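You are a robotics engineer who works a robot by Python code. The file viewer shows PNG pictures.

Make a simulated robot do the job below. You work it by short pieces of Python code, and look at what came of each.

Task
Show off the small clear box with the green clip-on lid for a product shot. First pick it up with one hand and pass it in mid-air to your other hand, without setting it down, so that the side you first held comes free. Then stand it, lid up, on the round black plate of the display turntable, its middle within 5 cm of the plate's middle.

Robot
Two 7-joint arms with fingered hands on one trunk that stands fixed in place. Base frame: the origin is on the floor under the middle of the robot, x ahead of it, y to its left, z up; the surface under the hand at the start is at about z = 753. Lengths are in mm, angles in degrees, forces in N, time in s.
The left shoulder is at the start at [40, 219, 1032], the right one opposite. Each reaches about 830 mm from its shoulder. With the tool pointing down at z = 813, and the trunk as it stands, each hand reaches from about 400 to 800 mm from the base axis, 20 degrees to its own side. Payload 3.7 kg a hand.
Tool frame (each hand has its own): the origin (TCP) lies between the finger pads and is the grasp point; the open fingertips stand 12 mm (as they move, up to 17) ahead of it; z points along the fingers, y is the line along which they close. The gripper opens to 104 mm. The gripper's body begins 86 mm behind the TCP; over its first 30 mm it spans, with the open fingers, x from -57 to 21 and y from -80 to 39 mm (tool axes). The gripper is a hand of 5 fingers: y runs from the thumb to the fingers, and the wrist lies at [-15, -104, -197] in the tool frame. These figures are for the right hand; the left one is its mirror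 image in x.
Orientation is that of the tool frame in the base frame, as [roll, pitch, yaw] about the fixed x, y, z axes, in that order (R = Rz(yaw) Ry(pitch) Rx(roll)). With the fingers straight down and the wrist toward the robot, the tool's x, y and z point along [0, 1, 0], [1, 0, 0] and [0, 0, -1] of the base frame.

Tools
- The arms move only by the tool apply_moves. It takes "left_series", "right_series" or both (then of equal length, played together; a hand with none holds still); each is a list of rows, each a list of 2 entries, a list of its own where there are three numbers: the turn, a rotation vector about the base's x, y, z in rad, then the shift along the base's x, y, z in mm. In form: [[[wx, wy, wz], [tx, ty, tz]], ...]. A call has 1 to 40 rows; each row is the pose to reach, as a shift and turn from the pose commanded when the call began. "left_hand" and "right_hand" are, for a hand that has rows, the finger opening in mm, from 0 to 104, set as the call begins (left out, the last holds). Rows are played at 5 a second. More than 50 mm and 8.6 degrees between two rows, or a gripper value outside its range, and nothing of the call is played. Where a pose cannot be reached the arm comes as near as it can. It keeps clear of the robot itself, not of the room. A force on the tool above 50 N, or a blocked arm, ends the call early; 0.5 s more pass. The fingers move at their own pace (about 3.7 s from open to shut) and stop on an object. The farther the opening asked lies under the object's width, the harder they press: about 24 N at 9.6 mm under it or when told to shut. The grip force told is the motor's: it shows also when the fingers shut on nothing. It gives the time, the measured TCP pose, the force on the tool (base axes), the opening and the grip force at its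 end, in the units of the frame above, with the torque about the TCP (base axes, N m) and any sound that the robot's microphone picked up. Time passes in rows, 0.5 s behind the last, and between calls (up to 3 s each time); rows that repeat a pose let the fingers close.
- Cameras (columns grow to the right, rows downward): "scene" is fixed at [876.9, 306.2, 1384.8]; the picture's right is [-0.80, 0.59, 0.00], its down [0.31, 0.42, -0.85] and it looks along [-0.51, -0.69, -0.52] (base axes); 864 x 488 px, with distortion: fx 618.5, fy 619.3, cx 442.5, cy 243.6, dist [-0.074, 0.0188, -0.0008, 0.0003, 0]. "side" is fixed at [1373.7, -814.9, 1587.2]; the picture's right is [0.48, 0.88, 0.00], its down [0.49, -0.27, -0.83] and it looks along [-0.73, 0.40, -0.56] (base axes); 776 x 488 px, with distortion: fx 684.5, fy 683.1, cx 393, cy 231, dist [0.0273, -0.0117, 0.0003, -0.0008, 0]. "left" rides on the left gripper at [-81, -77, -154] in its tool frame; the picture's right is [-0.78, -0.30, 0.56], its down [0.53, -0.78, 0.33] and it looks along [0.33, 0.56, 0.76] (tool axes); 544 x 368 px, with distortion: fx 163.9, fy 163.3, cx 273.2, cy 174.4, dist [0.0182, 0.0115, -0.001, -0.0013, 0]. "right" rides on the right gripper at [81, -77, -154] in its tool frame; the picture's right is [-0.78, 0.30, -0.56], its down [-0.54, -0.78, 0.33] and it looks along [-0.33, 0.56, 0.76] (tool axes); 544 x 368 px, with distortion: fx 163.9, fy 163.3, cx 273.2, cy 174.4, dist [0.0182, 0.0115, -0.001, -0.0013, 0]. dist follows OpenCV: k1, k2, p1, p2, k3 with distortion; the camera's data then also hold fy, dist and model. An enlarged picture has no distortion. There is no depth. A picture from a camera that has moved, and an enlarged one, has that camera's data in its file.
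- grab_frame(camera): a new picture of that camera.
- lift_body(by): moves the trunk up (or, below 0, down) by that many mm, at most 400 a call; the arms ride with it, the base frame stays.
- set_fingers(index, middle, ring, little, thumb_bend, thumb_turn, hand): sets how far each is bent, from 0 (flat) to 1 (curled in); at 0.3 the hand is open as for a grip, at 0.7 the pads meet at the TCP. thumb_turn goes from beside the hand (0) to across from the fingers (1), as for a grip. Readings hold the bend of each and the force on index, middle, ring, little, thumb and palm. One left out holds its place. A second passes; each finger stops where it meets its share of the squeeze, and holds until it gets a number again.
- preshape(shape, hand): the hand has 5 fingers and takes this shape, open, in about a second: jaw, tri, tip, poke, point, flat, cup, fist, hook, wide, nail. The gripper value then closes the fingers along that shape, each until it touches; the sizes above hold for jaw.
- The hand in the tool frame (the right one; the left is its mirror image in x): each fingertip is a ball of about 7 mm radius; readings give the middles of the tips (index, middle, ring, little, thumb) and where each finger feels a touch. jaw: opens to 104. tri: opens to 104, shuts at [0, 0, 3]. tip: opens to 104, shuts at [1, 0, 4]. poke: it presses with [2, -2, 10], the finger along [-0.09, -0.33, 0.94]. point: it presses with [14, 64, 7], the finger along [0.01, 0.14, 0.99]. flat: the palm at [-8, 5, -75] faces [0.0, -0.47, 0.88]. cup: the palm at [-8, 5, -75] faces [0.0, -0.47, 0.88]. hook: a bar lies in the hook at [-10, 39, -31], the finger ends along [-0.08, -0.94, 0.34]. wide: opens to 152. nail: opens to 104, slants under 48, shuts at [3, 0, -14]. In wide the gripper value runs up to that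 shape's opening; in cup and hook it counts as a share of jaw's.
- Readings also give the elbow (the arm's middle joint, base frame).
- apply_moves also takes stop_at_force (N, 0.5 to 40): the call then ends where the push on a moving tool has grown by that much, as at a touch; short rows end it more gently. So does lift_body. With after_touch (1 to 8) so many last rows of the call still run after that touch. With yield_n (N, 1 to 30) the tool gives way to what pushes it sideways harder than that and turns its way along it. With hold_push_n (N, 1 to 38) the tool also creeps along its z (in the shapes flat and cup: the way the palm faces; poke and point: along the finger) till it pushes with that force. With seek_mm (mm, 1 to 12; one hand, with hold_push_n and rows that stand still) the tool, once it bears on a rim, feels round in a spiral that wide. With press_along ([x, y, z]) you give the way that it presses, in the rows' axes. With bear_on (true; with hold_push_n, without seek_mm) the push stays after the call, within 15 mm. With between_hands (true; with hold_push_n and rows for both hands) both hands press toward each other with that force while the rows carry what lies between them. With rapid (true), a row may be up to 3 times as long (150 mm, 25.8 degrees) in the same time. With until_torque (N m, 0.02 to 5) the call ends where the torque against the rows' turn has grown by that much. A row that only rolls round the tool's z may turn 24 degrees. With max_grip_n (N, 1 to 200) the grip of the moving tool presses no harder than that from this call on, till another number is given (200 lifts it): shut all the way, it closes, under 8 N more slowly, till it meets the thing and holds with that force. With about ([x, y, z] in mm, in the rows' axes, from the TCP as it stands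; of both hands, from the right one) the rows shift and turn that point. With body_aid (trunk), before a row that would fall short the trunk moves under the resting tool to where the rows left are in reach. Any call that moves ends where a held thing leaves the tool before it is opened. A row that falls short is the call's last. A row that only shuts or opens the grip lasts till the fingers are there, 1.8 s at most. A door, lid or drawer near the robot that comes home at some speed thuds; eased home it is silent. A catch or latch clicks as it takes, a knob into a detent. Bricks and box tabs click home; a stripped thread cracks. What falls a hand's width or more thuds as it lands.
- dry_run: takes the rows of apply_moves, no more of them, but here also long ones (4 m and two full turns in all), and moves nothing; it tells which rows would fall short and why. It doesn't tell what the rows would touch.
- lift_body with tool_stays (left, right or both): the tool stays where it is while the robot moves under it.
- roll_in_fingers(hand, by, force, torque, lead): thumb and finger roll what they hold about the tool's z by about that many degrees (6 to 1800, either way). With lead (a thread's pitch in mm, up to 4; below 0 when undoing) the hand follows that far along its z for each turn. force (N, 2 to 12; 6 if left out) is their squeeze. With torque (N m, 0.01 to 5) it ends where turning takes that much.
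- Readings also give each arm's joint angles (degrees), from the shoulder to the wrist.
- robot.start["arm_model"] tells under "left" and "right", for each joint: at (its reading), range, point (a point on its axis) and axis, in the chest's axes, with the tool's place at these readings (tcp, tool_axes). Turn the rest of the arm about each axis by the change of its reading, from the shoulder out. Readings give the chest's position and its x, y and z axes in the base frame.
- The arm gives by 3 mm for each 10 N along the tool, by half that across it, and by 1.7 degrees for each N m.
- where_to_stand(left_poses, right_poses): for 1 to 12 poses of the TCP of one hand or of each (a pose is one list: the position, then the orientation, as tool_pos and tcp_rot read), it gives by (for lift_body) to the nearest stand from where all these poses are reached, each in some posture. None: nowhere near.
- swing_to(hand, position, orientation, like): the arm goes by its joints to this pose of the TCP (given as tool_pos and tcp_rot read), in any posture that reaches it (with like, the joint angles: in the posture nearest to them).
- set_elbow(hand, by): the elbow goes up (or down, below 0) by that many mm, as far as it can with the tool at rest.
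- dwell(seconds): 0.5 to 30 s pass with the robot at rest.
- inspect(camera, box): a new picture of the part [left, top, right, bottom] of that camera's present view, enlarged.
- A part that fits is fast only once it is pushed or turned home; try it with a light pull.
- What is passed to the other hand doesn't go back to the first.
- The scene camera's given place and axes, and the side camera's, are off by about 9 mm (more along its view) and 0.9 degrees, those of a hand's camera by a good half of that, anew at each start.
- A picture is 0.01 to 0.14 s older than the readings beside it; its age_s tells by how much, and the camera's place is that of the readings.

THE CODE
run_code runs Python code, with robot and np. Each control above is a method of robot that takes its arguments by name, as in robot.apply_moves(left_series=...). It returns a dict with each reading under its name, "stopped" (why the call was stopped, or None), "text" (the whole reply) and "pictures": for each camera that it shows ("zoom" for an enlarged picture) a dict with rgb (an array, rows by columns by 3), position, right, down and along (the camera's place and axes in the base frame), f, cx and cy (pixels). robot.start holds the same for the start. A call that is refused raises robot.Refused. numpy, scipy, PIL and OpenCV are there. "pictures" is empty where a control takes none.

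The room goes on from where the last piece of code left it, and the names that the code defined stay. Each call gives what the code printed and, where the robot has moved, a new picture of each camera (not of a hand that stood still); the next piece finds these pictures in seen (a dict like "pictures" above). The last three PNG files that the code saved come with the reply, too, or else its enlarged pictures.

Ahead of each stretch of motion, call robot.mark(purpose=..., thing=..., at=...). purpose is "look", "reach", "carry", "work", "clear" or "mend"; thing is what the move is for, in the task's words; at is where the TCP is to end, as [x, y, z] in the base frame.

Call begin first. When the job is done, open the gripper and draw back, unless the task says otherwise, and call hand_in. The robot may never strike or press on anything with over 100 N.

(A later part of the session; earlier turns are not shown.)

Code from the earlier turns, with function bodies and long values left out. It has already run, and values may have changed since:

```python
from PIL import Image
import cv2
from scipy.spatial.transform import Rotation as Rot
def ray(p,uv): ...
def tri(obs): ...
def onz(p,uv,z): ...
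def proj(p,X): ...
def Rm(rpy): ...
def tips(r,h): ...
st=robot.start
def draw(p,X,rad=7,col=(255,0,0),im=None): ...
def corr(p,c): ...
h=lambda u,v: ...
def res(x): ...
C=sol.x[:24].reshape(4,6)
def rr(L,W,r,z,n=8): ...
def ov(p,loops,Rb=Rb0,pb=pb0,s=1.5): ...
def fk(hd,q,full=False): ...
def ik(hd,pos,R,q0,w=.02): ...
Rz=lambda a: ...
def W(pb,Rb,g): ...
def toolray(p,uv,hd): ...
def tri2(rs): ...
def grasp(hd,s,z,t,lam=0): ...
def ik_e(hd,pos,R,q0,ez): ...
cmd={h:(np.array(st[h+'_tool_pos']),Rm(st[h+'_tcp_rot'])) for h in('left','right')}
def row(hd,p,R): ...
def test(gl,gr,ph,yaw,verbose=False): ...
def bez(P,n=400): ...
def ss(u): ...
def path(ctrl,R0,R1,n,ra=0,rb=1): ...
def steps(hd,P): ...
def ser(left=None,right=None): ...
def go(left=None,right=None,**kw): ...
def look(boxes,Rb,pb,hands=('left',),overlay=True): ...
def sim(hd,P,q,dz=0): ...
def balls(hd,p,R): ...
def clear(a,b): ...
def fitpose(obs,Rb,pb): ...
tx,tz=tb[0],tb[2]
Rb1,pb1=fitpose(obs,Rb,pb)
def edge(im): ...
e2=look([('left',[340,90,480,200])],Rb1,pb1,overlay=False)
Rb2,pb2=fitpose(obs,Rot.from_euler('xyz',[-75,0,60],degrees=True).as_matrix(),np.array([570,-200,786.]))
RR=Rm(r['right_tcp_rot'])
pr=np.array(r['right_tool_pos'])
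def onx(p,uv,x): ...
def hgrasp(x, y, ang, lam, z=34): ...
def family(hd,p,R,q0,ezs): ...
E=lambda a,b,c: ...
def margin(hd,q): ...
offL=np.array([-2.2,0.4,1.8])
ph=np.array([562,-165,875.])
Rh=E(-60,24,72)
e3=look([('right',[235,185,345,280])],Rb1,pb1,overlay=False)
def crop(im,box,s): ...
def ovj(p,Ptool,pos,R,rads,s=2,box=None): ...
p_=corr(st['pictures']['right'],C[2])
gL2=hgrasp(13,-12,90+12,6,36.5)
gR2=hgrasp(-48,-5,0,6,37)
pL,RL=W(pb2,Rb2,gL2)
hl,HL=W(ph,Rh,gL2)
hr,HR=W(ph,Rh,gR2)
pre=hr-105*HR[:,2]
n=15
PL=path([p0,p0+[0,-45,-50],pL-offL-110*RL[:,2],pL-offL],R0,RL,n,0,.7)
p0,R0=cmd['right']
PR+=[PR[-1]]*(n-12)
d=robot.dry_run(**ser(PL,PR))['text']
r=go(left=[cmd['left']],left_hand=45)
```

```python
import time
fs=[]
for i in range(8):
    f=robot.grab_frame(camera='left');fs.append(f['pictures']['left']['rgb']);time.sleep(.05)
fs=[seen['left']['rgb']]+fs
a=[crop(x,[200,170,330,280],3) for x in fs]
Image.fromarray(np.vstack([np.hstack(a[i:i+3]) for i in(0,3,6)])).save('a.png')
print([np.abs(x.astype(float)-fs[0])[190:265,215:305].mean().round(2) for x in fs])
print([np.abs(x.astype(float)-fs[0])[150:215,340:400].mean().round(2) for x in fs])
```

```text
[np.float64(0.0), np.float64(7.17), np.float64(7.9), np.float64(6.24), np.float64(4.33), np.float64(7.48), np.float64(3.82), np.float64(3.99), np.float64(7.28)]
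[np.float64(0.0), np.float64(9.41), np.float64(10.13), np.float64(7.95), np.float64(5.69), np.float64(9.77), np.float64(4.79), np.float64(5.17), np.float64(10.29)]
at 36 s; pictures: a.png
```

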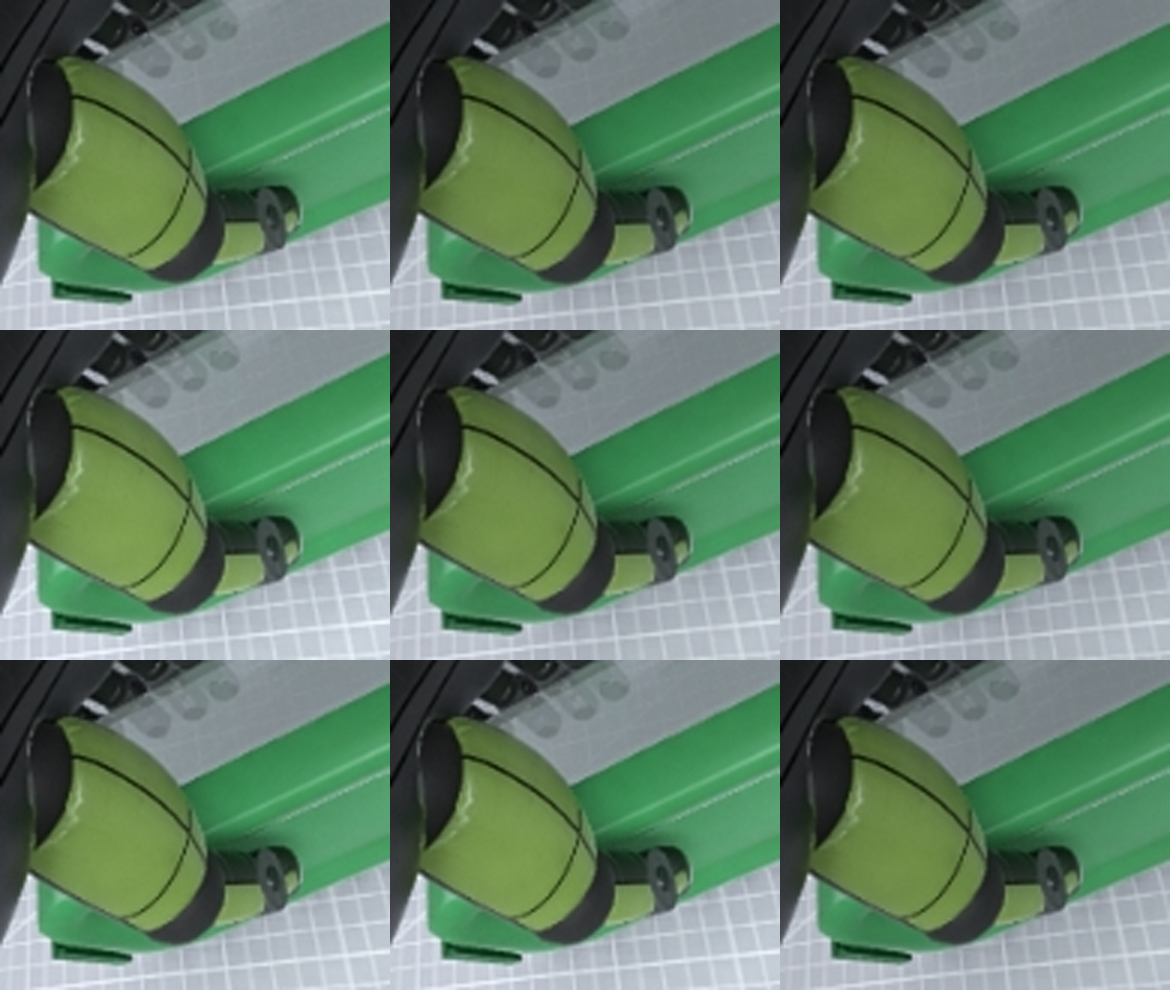

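```python
fs+= [robot.grab_frame(camera='left')['pictures']['left']['rgb'] for _ in range(2)]
def shift(a,b,box):
    A=cv2.cvtColor(a,cv2.COLOR_RGB2GRAY)[box[1]:box[3],box[0]:box[2]].astype(np.float32);B=cv2.cvtColor(b,cv2.COLOR_RGB2GRAY)[box[1]:box[3],box[0]:box[2]].astype(np.float32)
    w=np.eye(2,3,dtype=np.float32);cv2.findTransformECC(A,B,w,cv2.MOTION_TRANSLATION,(3,100,1e-6),None,1);return [round(float(v),2) for v in w[:,2]]
for n_,b in(('mcp',[228,200,272,255]),('ip',[280,230,302,256]),('box',[355,155,402,215]),('fingers',[228,145,275,195])):
    print(n_,[shift(fs[0],x,b) for x in fs[1:]])
```

```text
mcp [[0.04, 0.21], [0.03, 0.24], [0.03, 0.23], [0.06, 0.22], [0.06, 0.23], [0.06, 0.28], [0.04, 0.28], [0.02, 0.26], [0.05, 0.28], [0.04, 0.28]]
ip [[0.02, 0.25], [0.05, 0.27], [0.04, 0.3], [0.07, 0.29], [0.08, 0.29], [0.09, 0.35], [0.08, 0.32], [0.07, 0.35], [0.04, 0.37], [0.03, 0.36]]
box [[0.18, 0.35], [0.18, 0.33], [0.19, 0.3], [0.3, 0.29], [0.32, 0.25], [0.36, 0.28], [0.38, 0.34], [0.45, 0.43], [0.45, 0.48], [0.47, 0.5]]
fingers [[0.05, 0.02], [0.04, 0.06], [0.04, 0.06], [0.06, 0.04], [0.07, 0.02], [0.09, 0.02], [0.14, -0.04], [0.15, -0.11], [0.15, -0.06], [0.14, -0.11]]
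at 38 s; pictures: none, as the robot has not moved
```

```python
def gmask(im):
    im=im.astype(float);return (im[...,1]>1.35*im[...,0])&(im[...,1]>1.2*im[...,2])&(im[...,2]>1.1*im[...,0])&(im[...,1]>35)
def gstat(cam,box):
    m=gmask(robot.grab_frame(camera=cam)['pictures'][cam]['rgb'])[box[1]:box[3],box[0]:box[2]];y,x=np.nonzero(m);return np.array([x.mean()+box[0],y.mean()+box[1],len(x)])
g0=gstat('left',[305,120,440,280])
p0,R0=cmd['left'];p1=p0+[0,3,28]
P1=path([p0,p1],R0,R0,3);P2=path([p1,p1+[0,8,30],hl-offL],R0,HL,9)
Rmeas=(np.array(r['right_tool_pos']),Rm(r['right_tcp_rot']));cl=[round(clear(a,Rmeas)) for a in P1+P2];print(cl)
d=robot.dry_run(**ser(left=P1+P2))['text'];print(d)
if d.startswith('every row') and min(cl)>15:
    robot.mark(purpose='carry',thing='small clear box with the green clip-on lid',at=[float(v) for v in hl])
    r=go(left=P1);g1_=gstat('left',[305,120,440,280]);print(g0,g1_)
    if not r['stopped'] and np.linalg.norm((g1_-g0)[:2])<3:
        r=go(left=P2);print(gstat('left',[305,120,440,280]))
o=look([('scene',[330,230,510,420]),('side',[420,160,570,280]),('right',[160,150,320,290])],Rh,ph,overlay=False)
o.update(look([('left',[190,120,420,300])],Rh,ph,overlay=False))
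Image.fromarray(o['scene']['rgb']).save('a.png');Image.fromarray(o['side']['rgb']).save('b.png')
Image.fromarray(np.vstack([cv2.resize(o[k]['rgb'],None,fx=2,fy=2,interpolation=cv2.INTER_CUBIC) for k in('left','right')])).save('c.png')
```

```text
[37, 43, 47, 52, 64, 83, 104, 127, 137, 138, 138, 138]
every row is in reach
left fingertips at the last pose, as now bent (base frame): [[574.0, -157.0, 881.0], [578.0, -144.0, 871.0], [582.0, -128.0, 864.0], [592.0, -113.0, 865.0], [515.0, -121.0, 906.0]]
time: 40.8
left_tool_pos: [553.5, -172.4, 834.6]
left_tcp_rot: [-171.7, 11.8, 60.2]
left_ft_force: [0.0, -0.2, -1.1]
left_wrist_torque: [0.01, -0.03, -0.03]
left_gripper_width: 53.5
left_grip_force: 21.2
left_shape: jaw
left_bend: [0.47, 0.47, 0.47, 0.48, 0.53, 1.0]
left_finger forces: [11.7, 4.9, 2.5, 2.1, 20.9, 0.0]
left_fingertips: [[-5.8, 36.7, 3.9], [10.6, 36.7, 3.8], [27.9, 37.3, -0.6], [42.9, 38.6, -12.3], [0.1, -37.5, 2.9]]
left_touch: [[-5.2, 32.1, 3.2], [10.7, 31.4, 3.5], [27.4, 32.0, 0.2], [42.3, 33.2, -20.3], [-0.1, -32.0, 3.6]]
left_joint angles: [92.0, -7.0, -92.0, 53.0, -92.7, 58.8, -145.4]
left_elbow: [349.4, 160.1, 1038.3]
right_tool_pos: [485.3, -274.9, 964.9]
right_tcp_rot: [-137.8, -52.0, 17.4]
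right_ft_force: [0.5, 0.5, 1.1]
right_wrist_torque: [0.01, 0.03, 0.02]
right_gripper_width: 102.4
right_grip_force: 0.2
right_shape: jaw
right_bend: [0.31, 0.31, 0.3, 0.3, 0.3, 0.97]
right_finger forces: [0.0, 0.0, 0.0, 0.0, 0.1, 0.1]
right_fingertips: [[6.6, 57.4, 2.8], [-11.3, 57.5, 4.4], [-27.5, 59.4, 0.6], [-43.0, 57.1, -19.4], [0.4, -58.1, 2.4]]
right_joint angles: [33.1, 74.9, -13.3, 121.4, 77.6, -63.2, 107.8]
right_elbow: [106.3, -523.8, 967.4]
left joints allow a turn about the tool's z of: [10.0, -40.0]
trunk travel left (down, up): [-268.0, 204.0]
chest position: [1.4, -3.2, 1030.4]
chest axes: [[1.0, 0.0, -0.0017], [0.0, 1.0, 0.0025], [0.0017, -0.0025, 1.0]]
[ 345.4  200.8 4729. ] [ 345.   201.1 4694. ]
time: 43.1
left_tool_pos: [547.1, -134.4, 894.3]
left_tcp_rot: [-152.3, 34.1, 79.4]
left_ft_force: [0.3, -0.3, -1.8]
left_wrist_torque: [0.02, -0.04, -0.01]
left_gripper_width: 53.5
left_grip_force: 20.7
left_shape: jaw
left_bend: [0.47, 0.47, 0.47, 0.48, 0.53, 1.0]
left_finger forces: [11.6, 4.9, 2.6, 2.9, 21.4, 0.0]
left_fingertips: [[-4.7, 36.2, 4.0], [10.6, 36.7, 3.8], [27.9, 37.3, -0.6], [42.9, 38.6, -12.3], [0.1, -37.5, 2.9]]
left_touch: [[-5.0, 32.5, 4.1], [10.6, 32.0, 2.9], [28.4, 32.6, -0.3], [43.8, 32.7, -20.9], [0.0, -32.0, 3.2]]
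left_joint angles: [90.1, 0.4, -79.6, 48.0, -75.1, 69.7, -143.2]
left_elbow: [357.1, 203.1, 1035.9]
right_tool_pos: [485.3, -274.9, 964.9]
right_tcp_rot: [-137.8, -52.0, 17.4]
right_ft_force: [0.2, 0.0, 0.3]
right_wrist_torque: [-0.01, 0.0, 0.0]
right_gripper_width: 102.4
right_grip_force: 0.1
right_shape: jaw
right_bend: [0.31, 0.31, 0.3, 0.3, 0.3, 0.97]
right_finger forces: [0.0, 0.1, 0.0, 0.0, 0.0, 0.0]
right_fingertips: [[6.6, 57.4, 2.8], [-11.3, 57.5, 4.4], [-27.5, 59.4, 0.6], [-43.0, 57.1, -19.4], [0.4, -58.1, 2.4]]
right_joint angles: [33.0, 75.0, -13.2, 121.4, 77.7, -63.1, 107.8]
right_elbow: [105.5, -524.0, 966.7]
left joints allow a turn about the tool's z of: [20.0, -40.0]
trunk travel left (down, up): [-268.0, 204.0]
chest position: [1.5, -3.0, 1030.4]
chest axes: [[1.0, 0.0, -0.0018], [0.0, 1.0, 0.0022], [0.0018, -0.0022, 1.0]]
[ 345.2  201.4 4703. ]
at 44 s; pictures: scene, left, side, a.png, b.png, c.png
```

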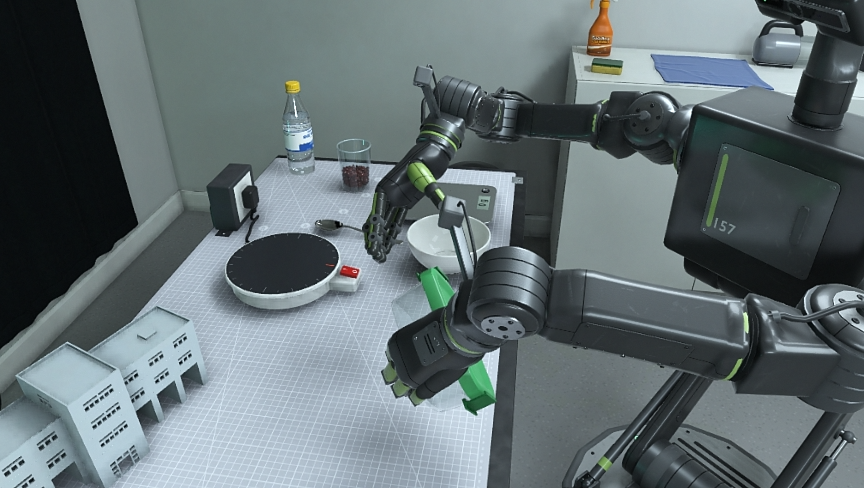

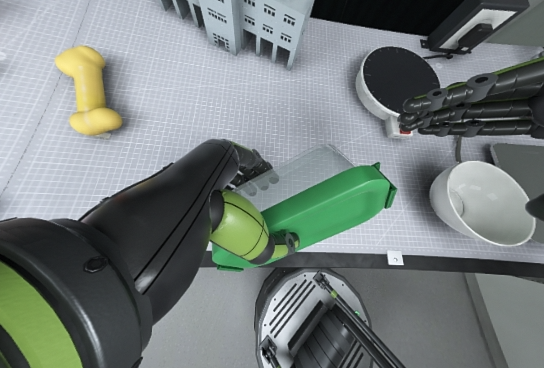

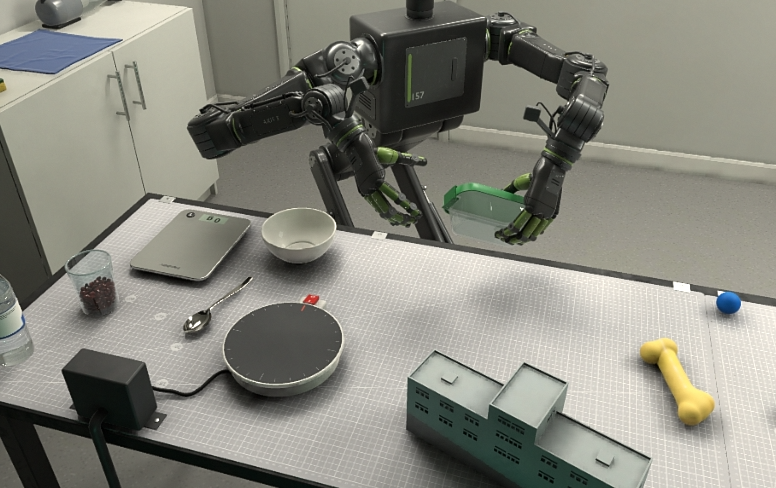

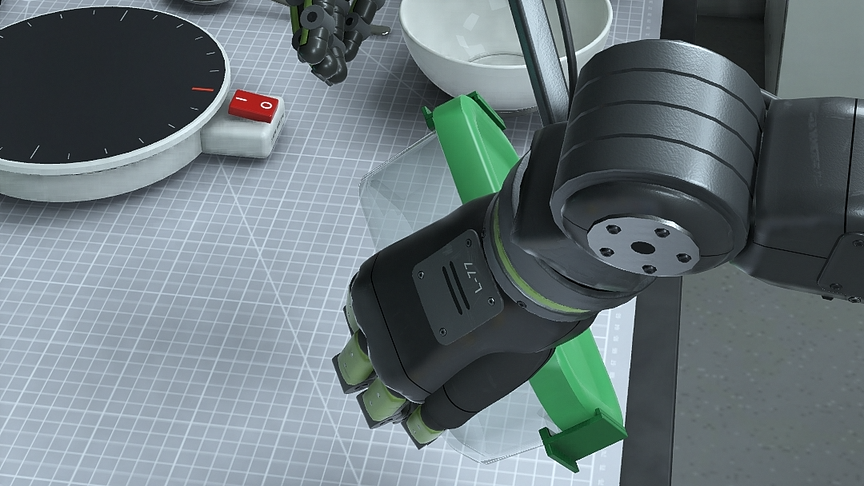

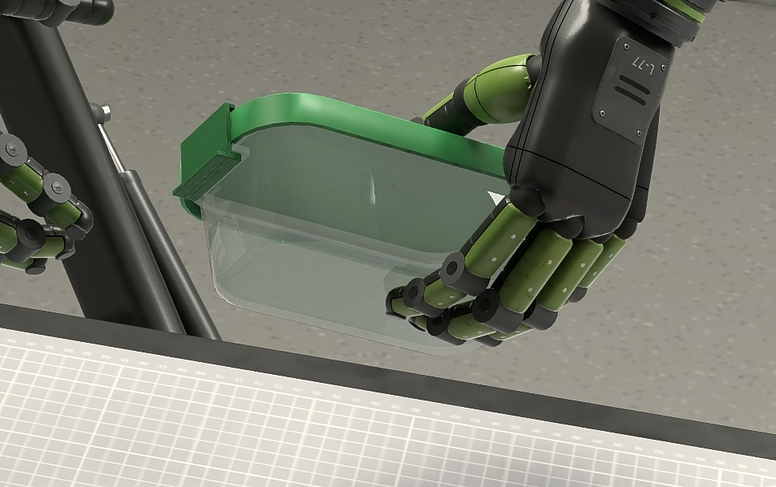

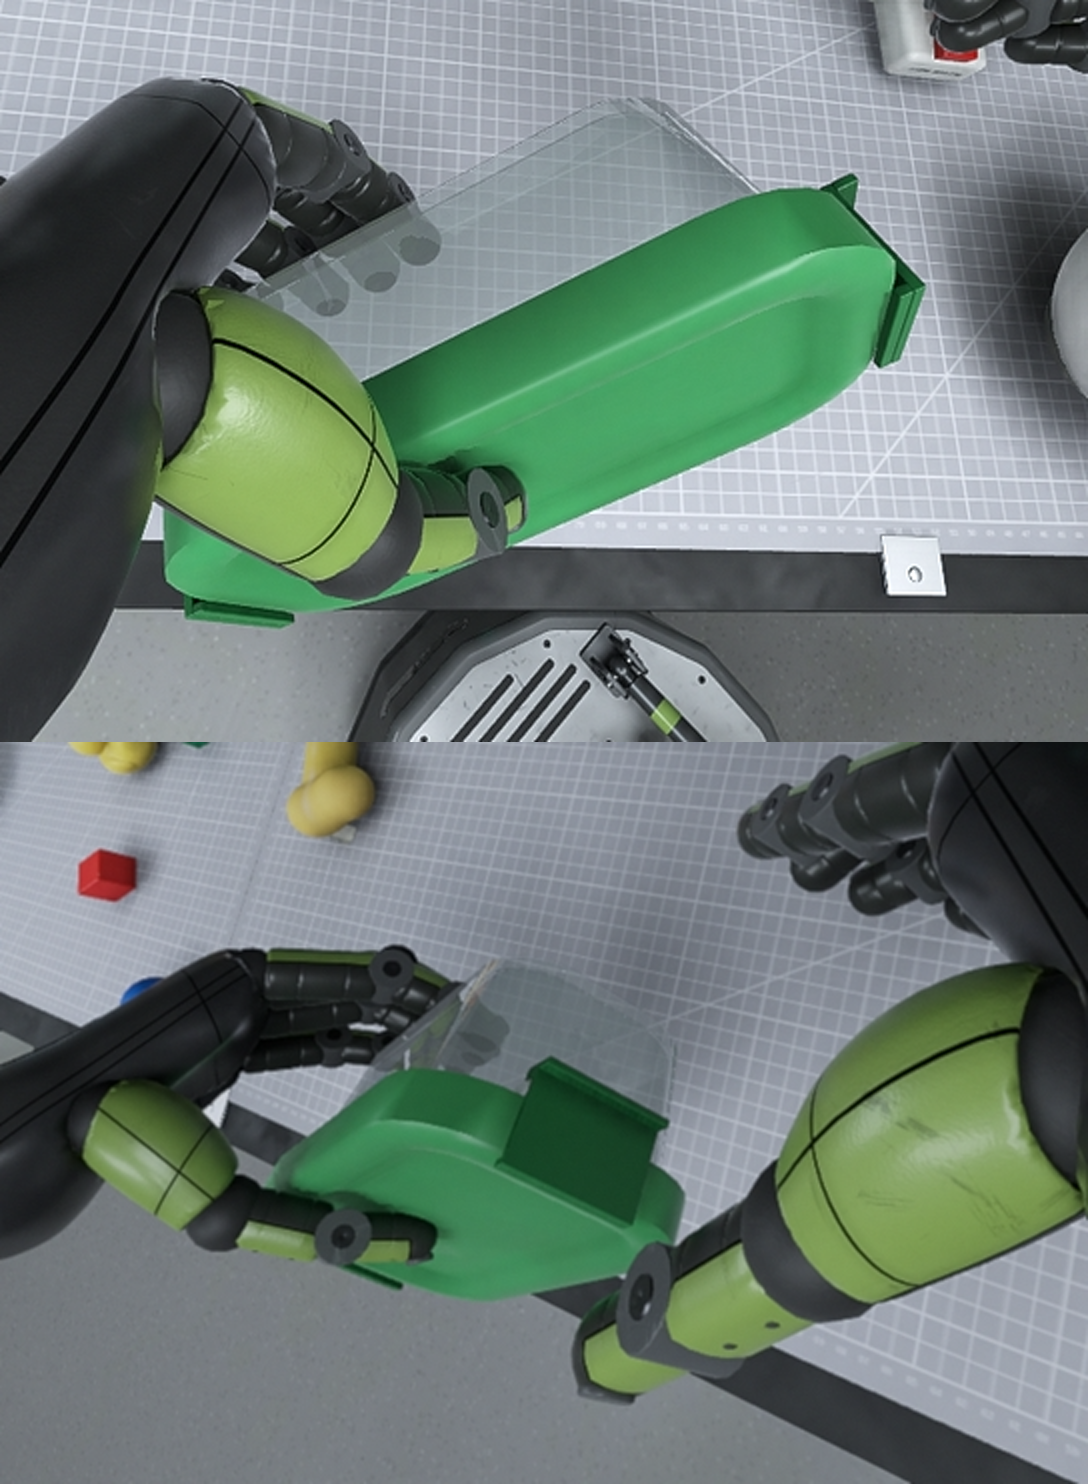

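```python
obs=[(o['scene'],(627,436),(87.2,19.8,71.5)),(o['scene'],(576,473),(tx,19.8,tz)),
(o['side'],(227,103),(-87.2,-19.8,71.5)),(o['side'],(181,143),(-87.2,19.8,71.5)),(o['side'],(219,155),(-tx,-19.8,tz)),(o['side'],(173,195),(-tx,19.8,tz)),
(o['left'],h(924,286),(-87.2,-19.8,71.5)),(o['left'],h(900,358),(-87.2,19.8,71.5)),(o['left'],h(854,173),(-tx,-19.8,tz)),
(o['right'],h(503,418),(-87.2,-19.8,71.5)),(o['right'],h(633,484),(-87.2,19.8,71.5)),(o['right'],h(551,314),(-tx,-19.8,tz)),(o['right'],h(669,380),(-tx,19.8,tz))]
Rb3,pb3=fitpose(obs,Rh,ph);print(pb3,Rot.from_matrix(Rb3).as_euler('xyz',degrees=True));print((tips(r,'left')-pb3)@Rb3)
gR2=hgrasp(-50,-5,0,4,35)
hr,HR=W(pb3,Rb3,gR2);off=np.array(r['right_tool_pos'])-cmd['right'][0];print('off',off)
Lm=(np.array(r['left_tool_pos']),Rm(r['left_tcp_rot']))
p0,R0=cmd['right'];tgt=hr-off
PR=path([p0,tgt-60*Rb3[:,0],tgt],R0,HR,7,0,.6)
cl=[round(clear(Lm,(a+off,b))) for a,b in PR];print(cl)
d=robot.dry_run(**ser(right=PR))['text'];print(d);g=gstat('left',[305,120,440,280]);print(g)
if d.startswith('every row') and min(cl)>12 and np.linalg.norm(pb3-ph)<10 and np.linalg.norm((g-g0)[:2])<2.5:
    robot.mark(purpose='reach',thing='small clear box with the green clip-on lid',at=[float(v) for v in hr])
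    r=go(right=PR);print((tips(r,'right')-pb3)@Rb3,gstat('left',[305,120,440,280]))
o=look([('scene',[330,230,510,420]),('side',[400,160,560,280]),('right',[150,130,340,300])],Rb3,pb3,hands=('right',))
```

```text
res [ 0.9  0.6  0.   0.7 -1.7  0.7 -0.6  0.8 -2.4  1.  -1.5  0.8  0.5  1.9
  0.3  2.6  0.8  2.2 -1.9 -1.3 -2.5 -1.4 -0.9 -2.1 -1.  -1.7]
[ 562.2 -163.1  873.4] [-59.5  23.   72.5]
[[  7.8 -13.5  -2.2]
 [ 22.7 -10.4  -2.9]
 [ 40.6 -11.   -3.3]
 [ 57.8 -19.2  -3.6]
 [ 12.   -5.8  71.1]]
off [-0.1 -0.5  2. ]
[133, 119, 100, 78, 57, 41, 36]
every row is in reach
right fingertips at the last pose, as now bent (base frame): [[571.0, -215.0, 891.0], [562.0, -217.0, 877.0], [553.0, -225.0, 864.0], [535.0, -242.0, 862.0], [481.0, -158.0, 938.0]]
[ 345.3  201.4 4720. ]
time: 47.4
left_tool_pos: [547.2, -134.2, 894.2]
left_tcp_rot: [-152.4, 34.2, 79.4]
left_ft_force: [0.5, 0.5, -0.9]
left_wrist_torque: [-0.01, 0.01, -0.03]
left_gripper_width: 53.5
left_grip_force: 20.9
left_shape: jaw
left_bend: [0.47, 0.47, 0.47, 0.48, 0.53, 1.0]
left_finger forces: [11.9, 4.9, 2.4, 2.2, 20.8, 0.1]
left_fingertips: [[-4.7, 36.2, 4.0], [10.6, 36.7, 3.8], [27.9, 37.3, -0.6], [42.9, 38.6, -12.3], [0.1, -37.5, 2.9]]
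left_touch: [[-4.3, 31.8, 4.6], [11.3, 32.2, 2.3], [28.0, 31.6, -0.5], [44.3, 32.8, -19.7], [-0.5, -32.3, 2.6]]
left_joint angles: [90.1, 0.4, -79.6, 48.1, -75.1, 69.7, -143.1]
left_elbow: [357.1, 203.1, 1035.9]
right_tool_pos: [525.5, -189.0, 912.3]
right_tcp_rot: [-134.1, -52.2, 16.1]
right_ft_force: [-0.4, 0.3, -0.5]
right_wrist_torque: [-0.04, -0.02, 0.02]
right_gripper_width: 102.4
right_grip_force: 0.1
right_shape: jaw
right_bend: [0.31, 0.31, 0.3, 0.3, 0.3, 0.97]
right_finger forces: [0.1, 0.0, 0.0, 0.0, 0.0, 0.2]
right_fingertips: [[6.6, 57.4, 2.8], [-11.3, 57.5, 4.4], [-27.5, 59.4, 0.6], [-43.0, 57.1, -19.4], [0.4, -58.1, 2.4]]
right_joint angles: [40.4, 55.4, -26.9, 119.5, 59.1, -67.4, 114.1]
right_elbow: [177.2, -476.3, 899.3]
right joints allow a turn about the tool's z of: [90.0, -60.0]
trunk travel left (down, up): [-268.0, 204.0]
chest position: [2.2, -2.8, 1029.2]
chest axes: [[1.0, 0.0, -0.0022], [0.0, 1.0, 0.0017], [0.0022, -0.0017, 1.0]]
[[-49.5 -11.4 -22.9]
 [-47.9   6.5 -23.1]
 [-51.9  22.7 -24.6]
 [-71.8  38.1 -20.8]
 [-41.4  -5.6  92.3]] [ 345.4  201.4 4777. ]
at 49 s; pictures: scene, right, side, a.png, b.png, c.png
```

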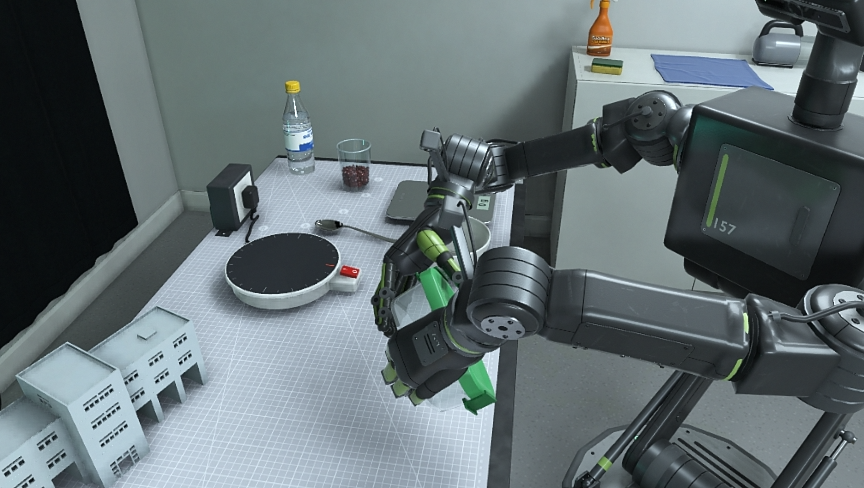

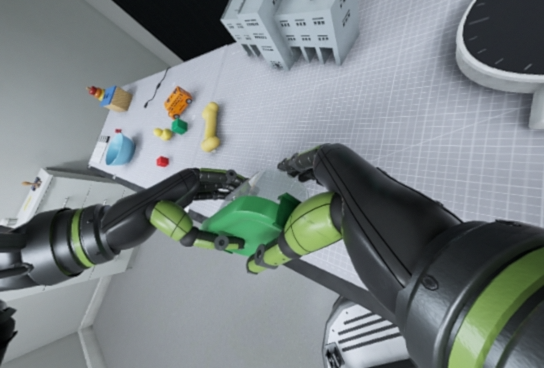

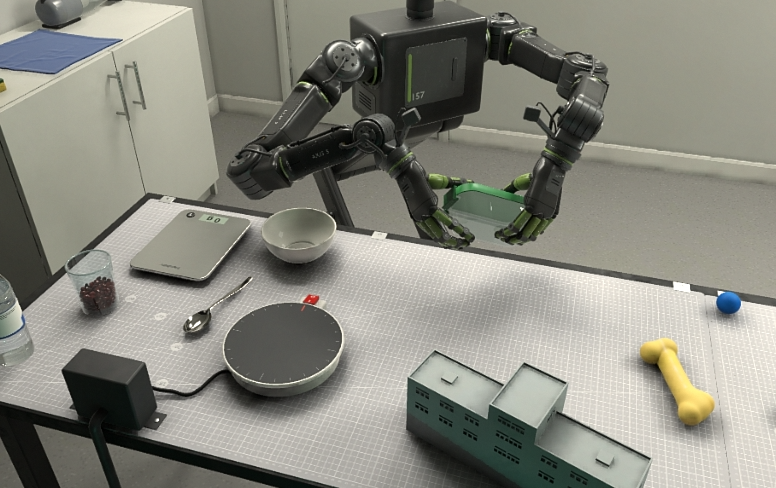

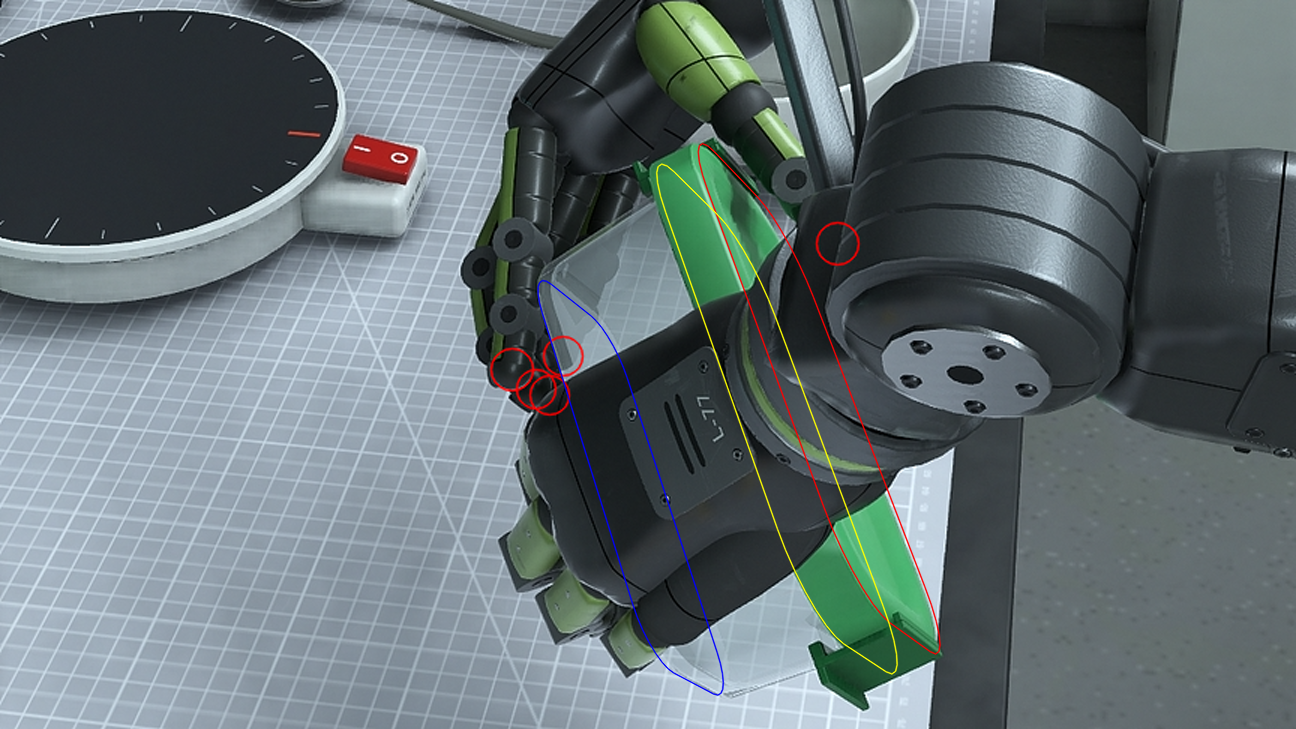

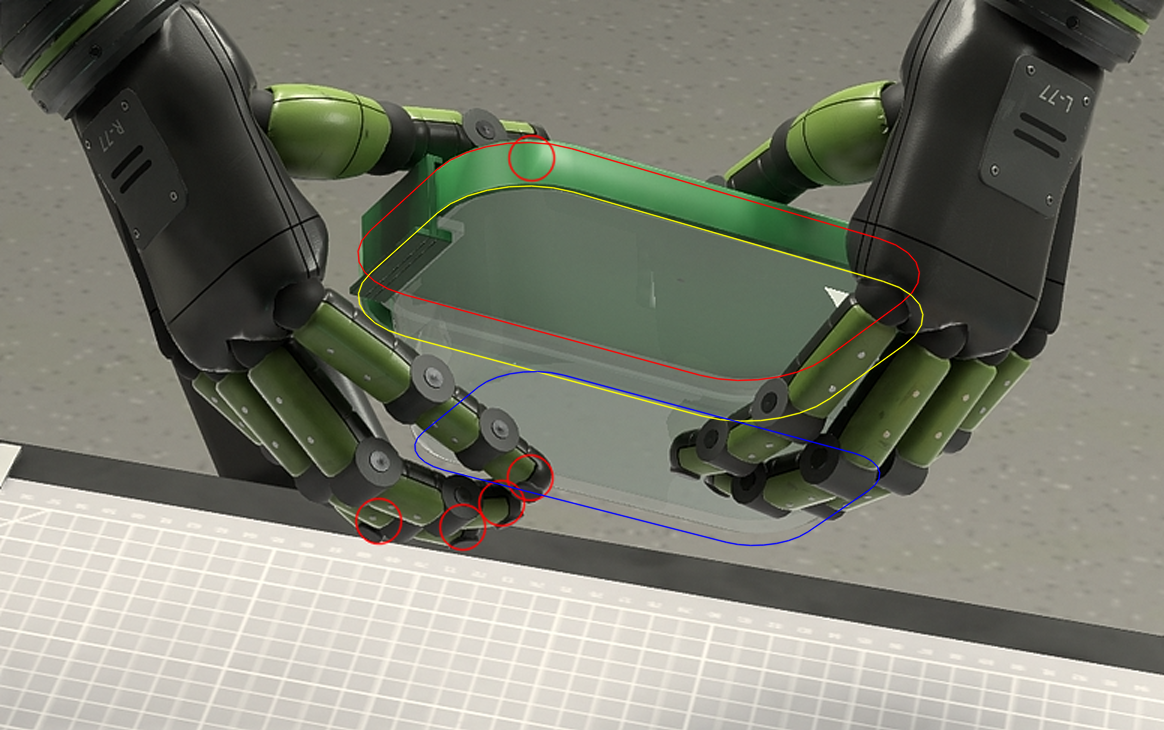

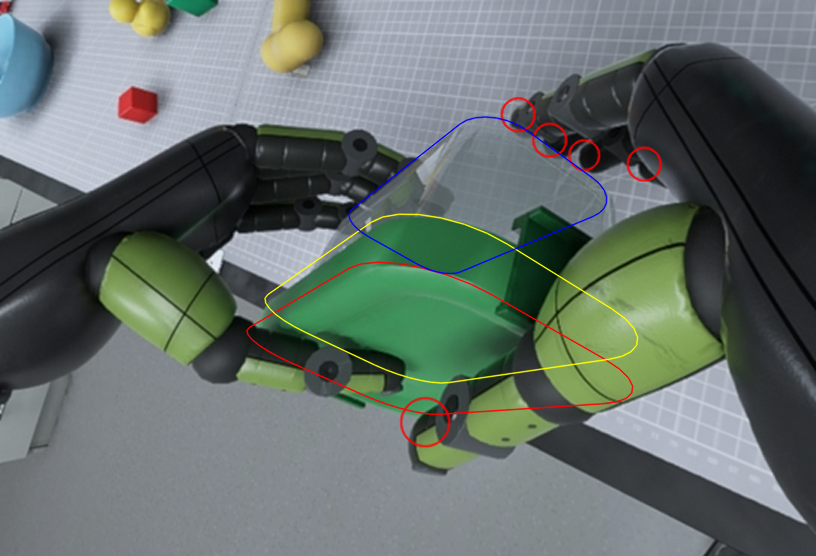

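```python
r=go(right=[cmd['right']],right_hand=45)
print((tips(r,'right')-pb3)@Rb3,gstat('left',[305,120,440,280]))
o=look([('scene',[330,230,510,420]),('side',[400,160,560,280]),('left',[210,110,460,290])],Rb3,pb3,hands=('right',))
```

```text
time: 56.0
left_tool_pos: [547.0, -134.2, 894.4]
left_tcp_rot: [-152.3, 34.2, 79.2]
left_ft_force: [-0.7, 0.5, -0.2]
left_mean force: [-0.39, 0.16, -0.53]
left_wrist_torque: [-0.02, 0.04, -0.09]
left_gripper_width: 53.3
left_grip_force: 21.1
left_shape: jaw
left_bend: [0.48, 0.47, 0.47, 0.48, 0.54, 1.0]
left_finger forces: [11.4, 4.7, 2.6, 1.7, 20.7, 0.0]
left_fingertips: [[-5.9, 35.9, 4.3], [10.6, 36.7, 3.8], [27.9, 37.3, -0.6], [42.9, 38.6, -12.3], [0.1, -37.5, 2.9]]
left_touch: [[-5.4, 31.3, 4.7], [11.1, 31.8, 2.7], [27.7, 31.6, -0.1], [43.8, 33.4, -23.6], [-0.1, -31.9, 3.4]]
left_joint angles: [90.1, 0.4, -79.5, 47.9, -75.0, 69.8, -143.4]
left_elbow: [357.1, 203.1, 1035.9]
right_tool_pos: [525.4, -189.4, 912.3]
right_tcp_rot: [-134.2, -52.3, 16.3]
right_ft_force: [-0.3, -0.2, -1.1]
right_mean force: [0.33, -0.12, -0.68]
right_wrist_torque: [-0.02, -0.07, 0.07]
right_gripper_width: 55.4
right_grip_force: 24.2
right_shape: jaw
right_bend: [0.47, 0.47, 0.46, 0.53, 0.5, 1.0]
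right_finger forces: [12.8, 7.7, 3.2, 0.0, 23.3, 0.0]
right_fingertips: [[6.5, 36.7, 3.7], [-10.2, 36.7, 4.4], [-26.9, 38.0, 0.2], [-42.5, 32.0, -12.3], [-0.1, -36.1, 3.1]]
right_touch: [[5.8, 32.7, 4.6], [-10.7, 33.1, 3.1], [-26.6, 33.2, 0.1], -, [0.3, -31.2, 4.1]]
right_joint angles: [40.4, 55.5, -26.8, 119.4, 59.3, -67.3, 113.9]
right_elbow: [177.2, -476.3, 899.3]
right joints allow a turn about the tool's z of: [90.0, -60.0]
trunk travel left (down, up): [-268.0, 204.0]
chest position: [2.1, -2.9, 1029.2]
chest axes: [[1.0, 0.0, -0.0022], [0.0, 1.0, 0.0018], [0.0022, -0.0018, 1.0]]
[[-47.4 -11.4  -2.4]
 [-46.8   5.3  -2.5]
 [-51.1  22.   -3.4]
 [-63.2  37.6   3.4]
 [-42.8  -4.8  70.2]] [ 342.8  199.4 4101. ]
at 57 s; pictures: scene, right, side, a.png, b.png, c.png
```

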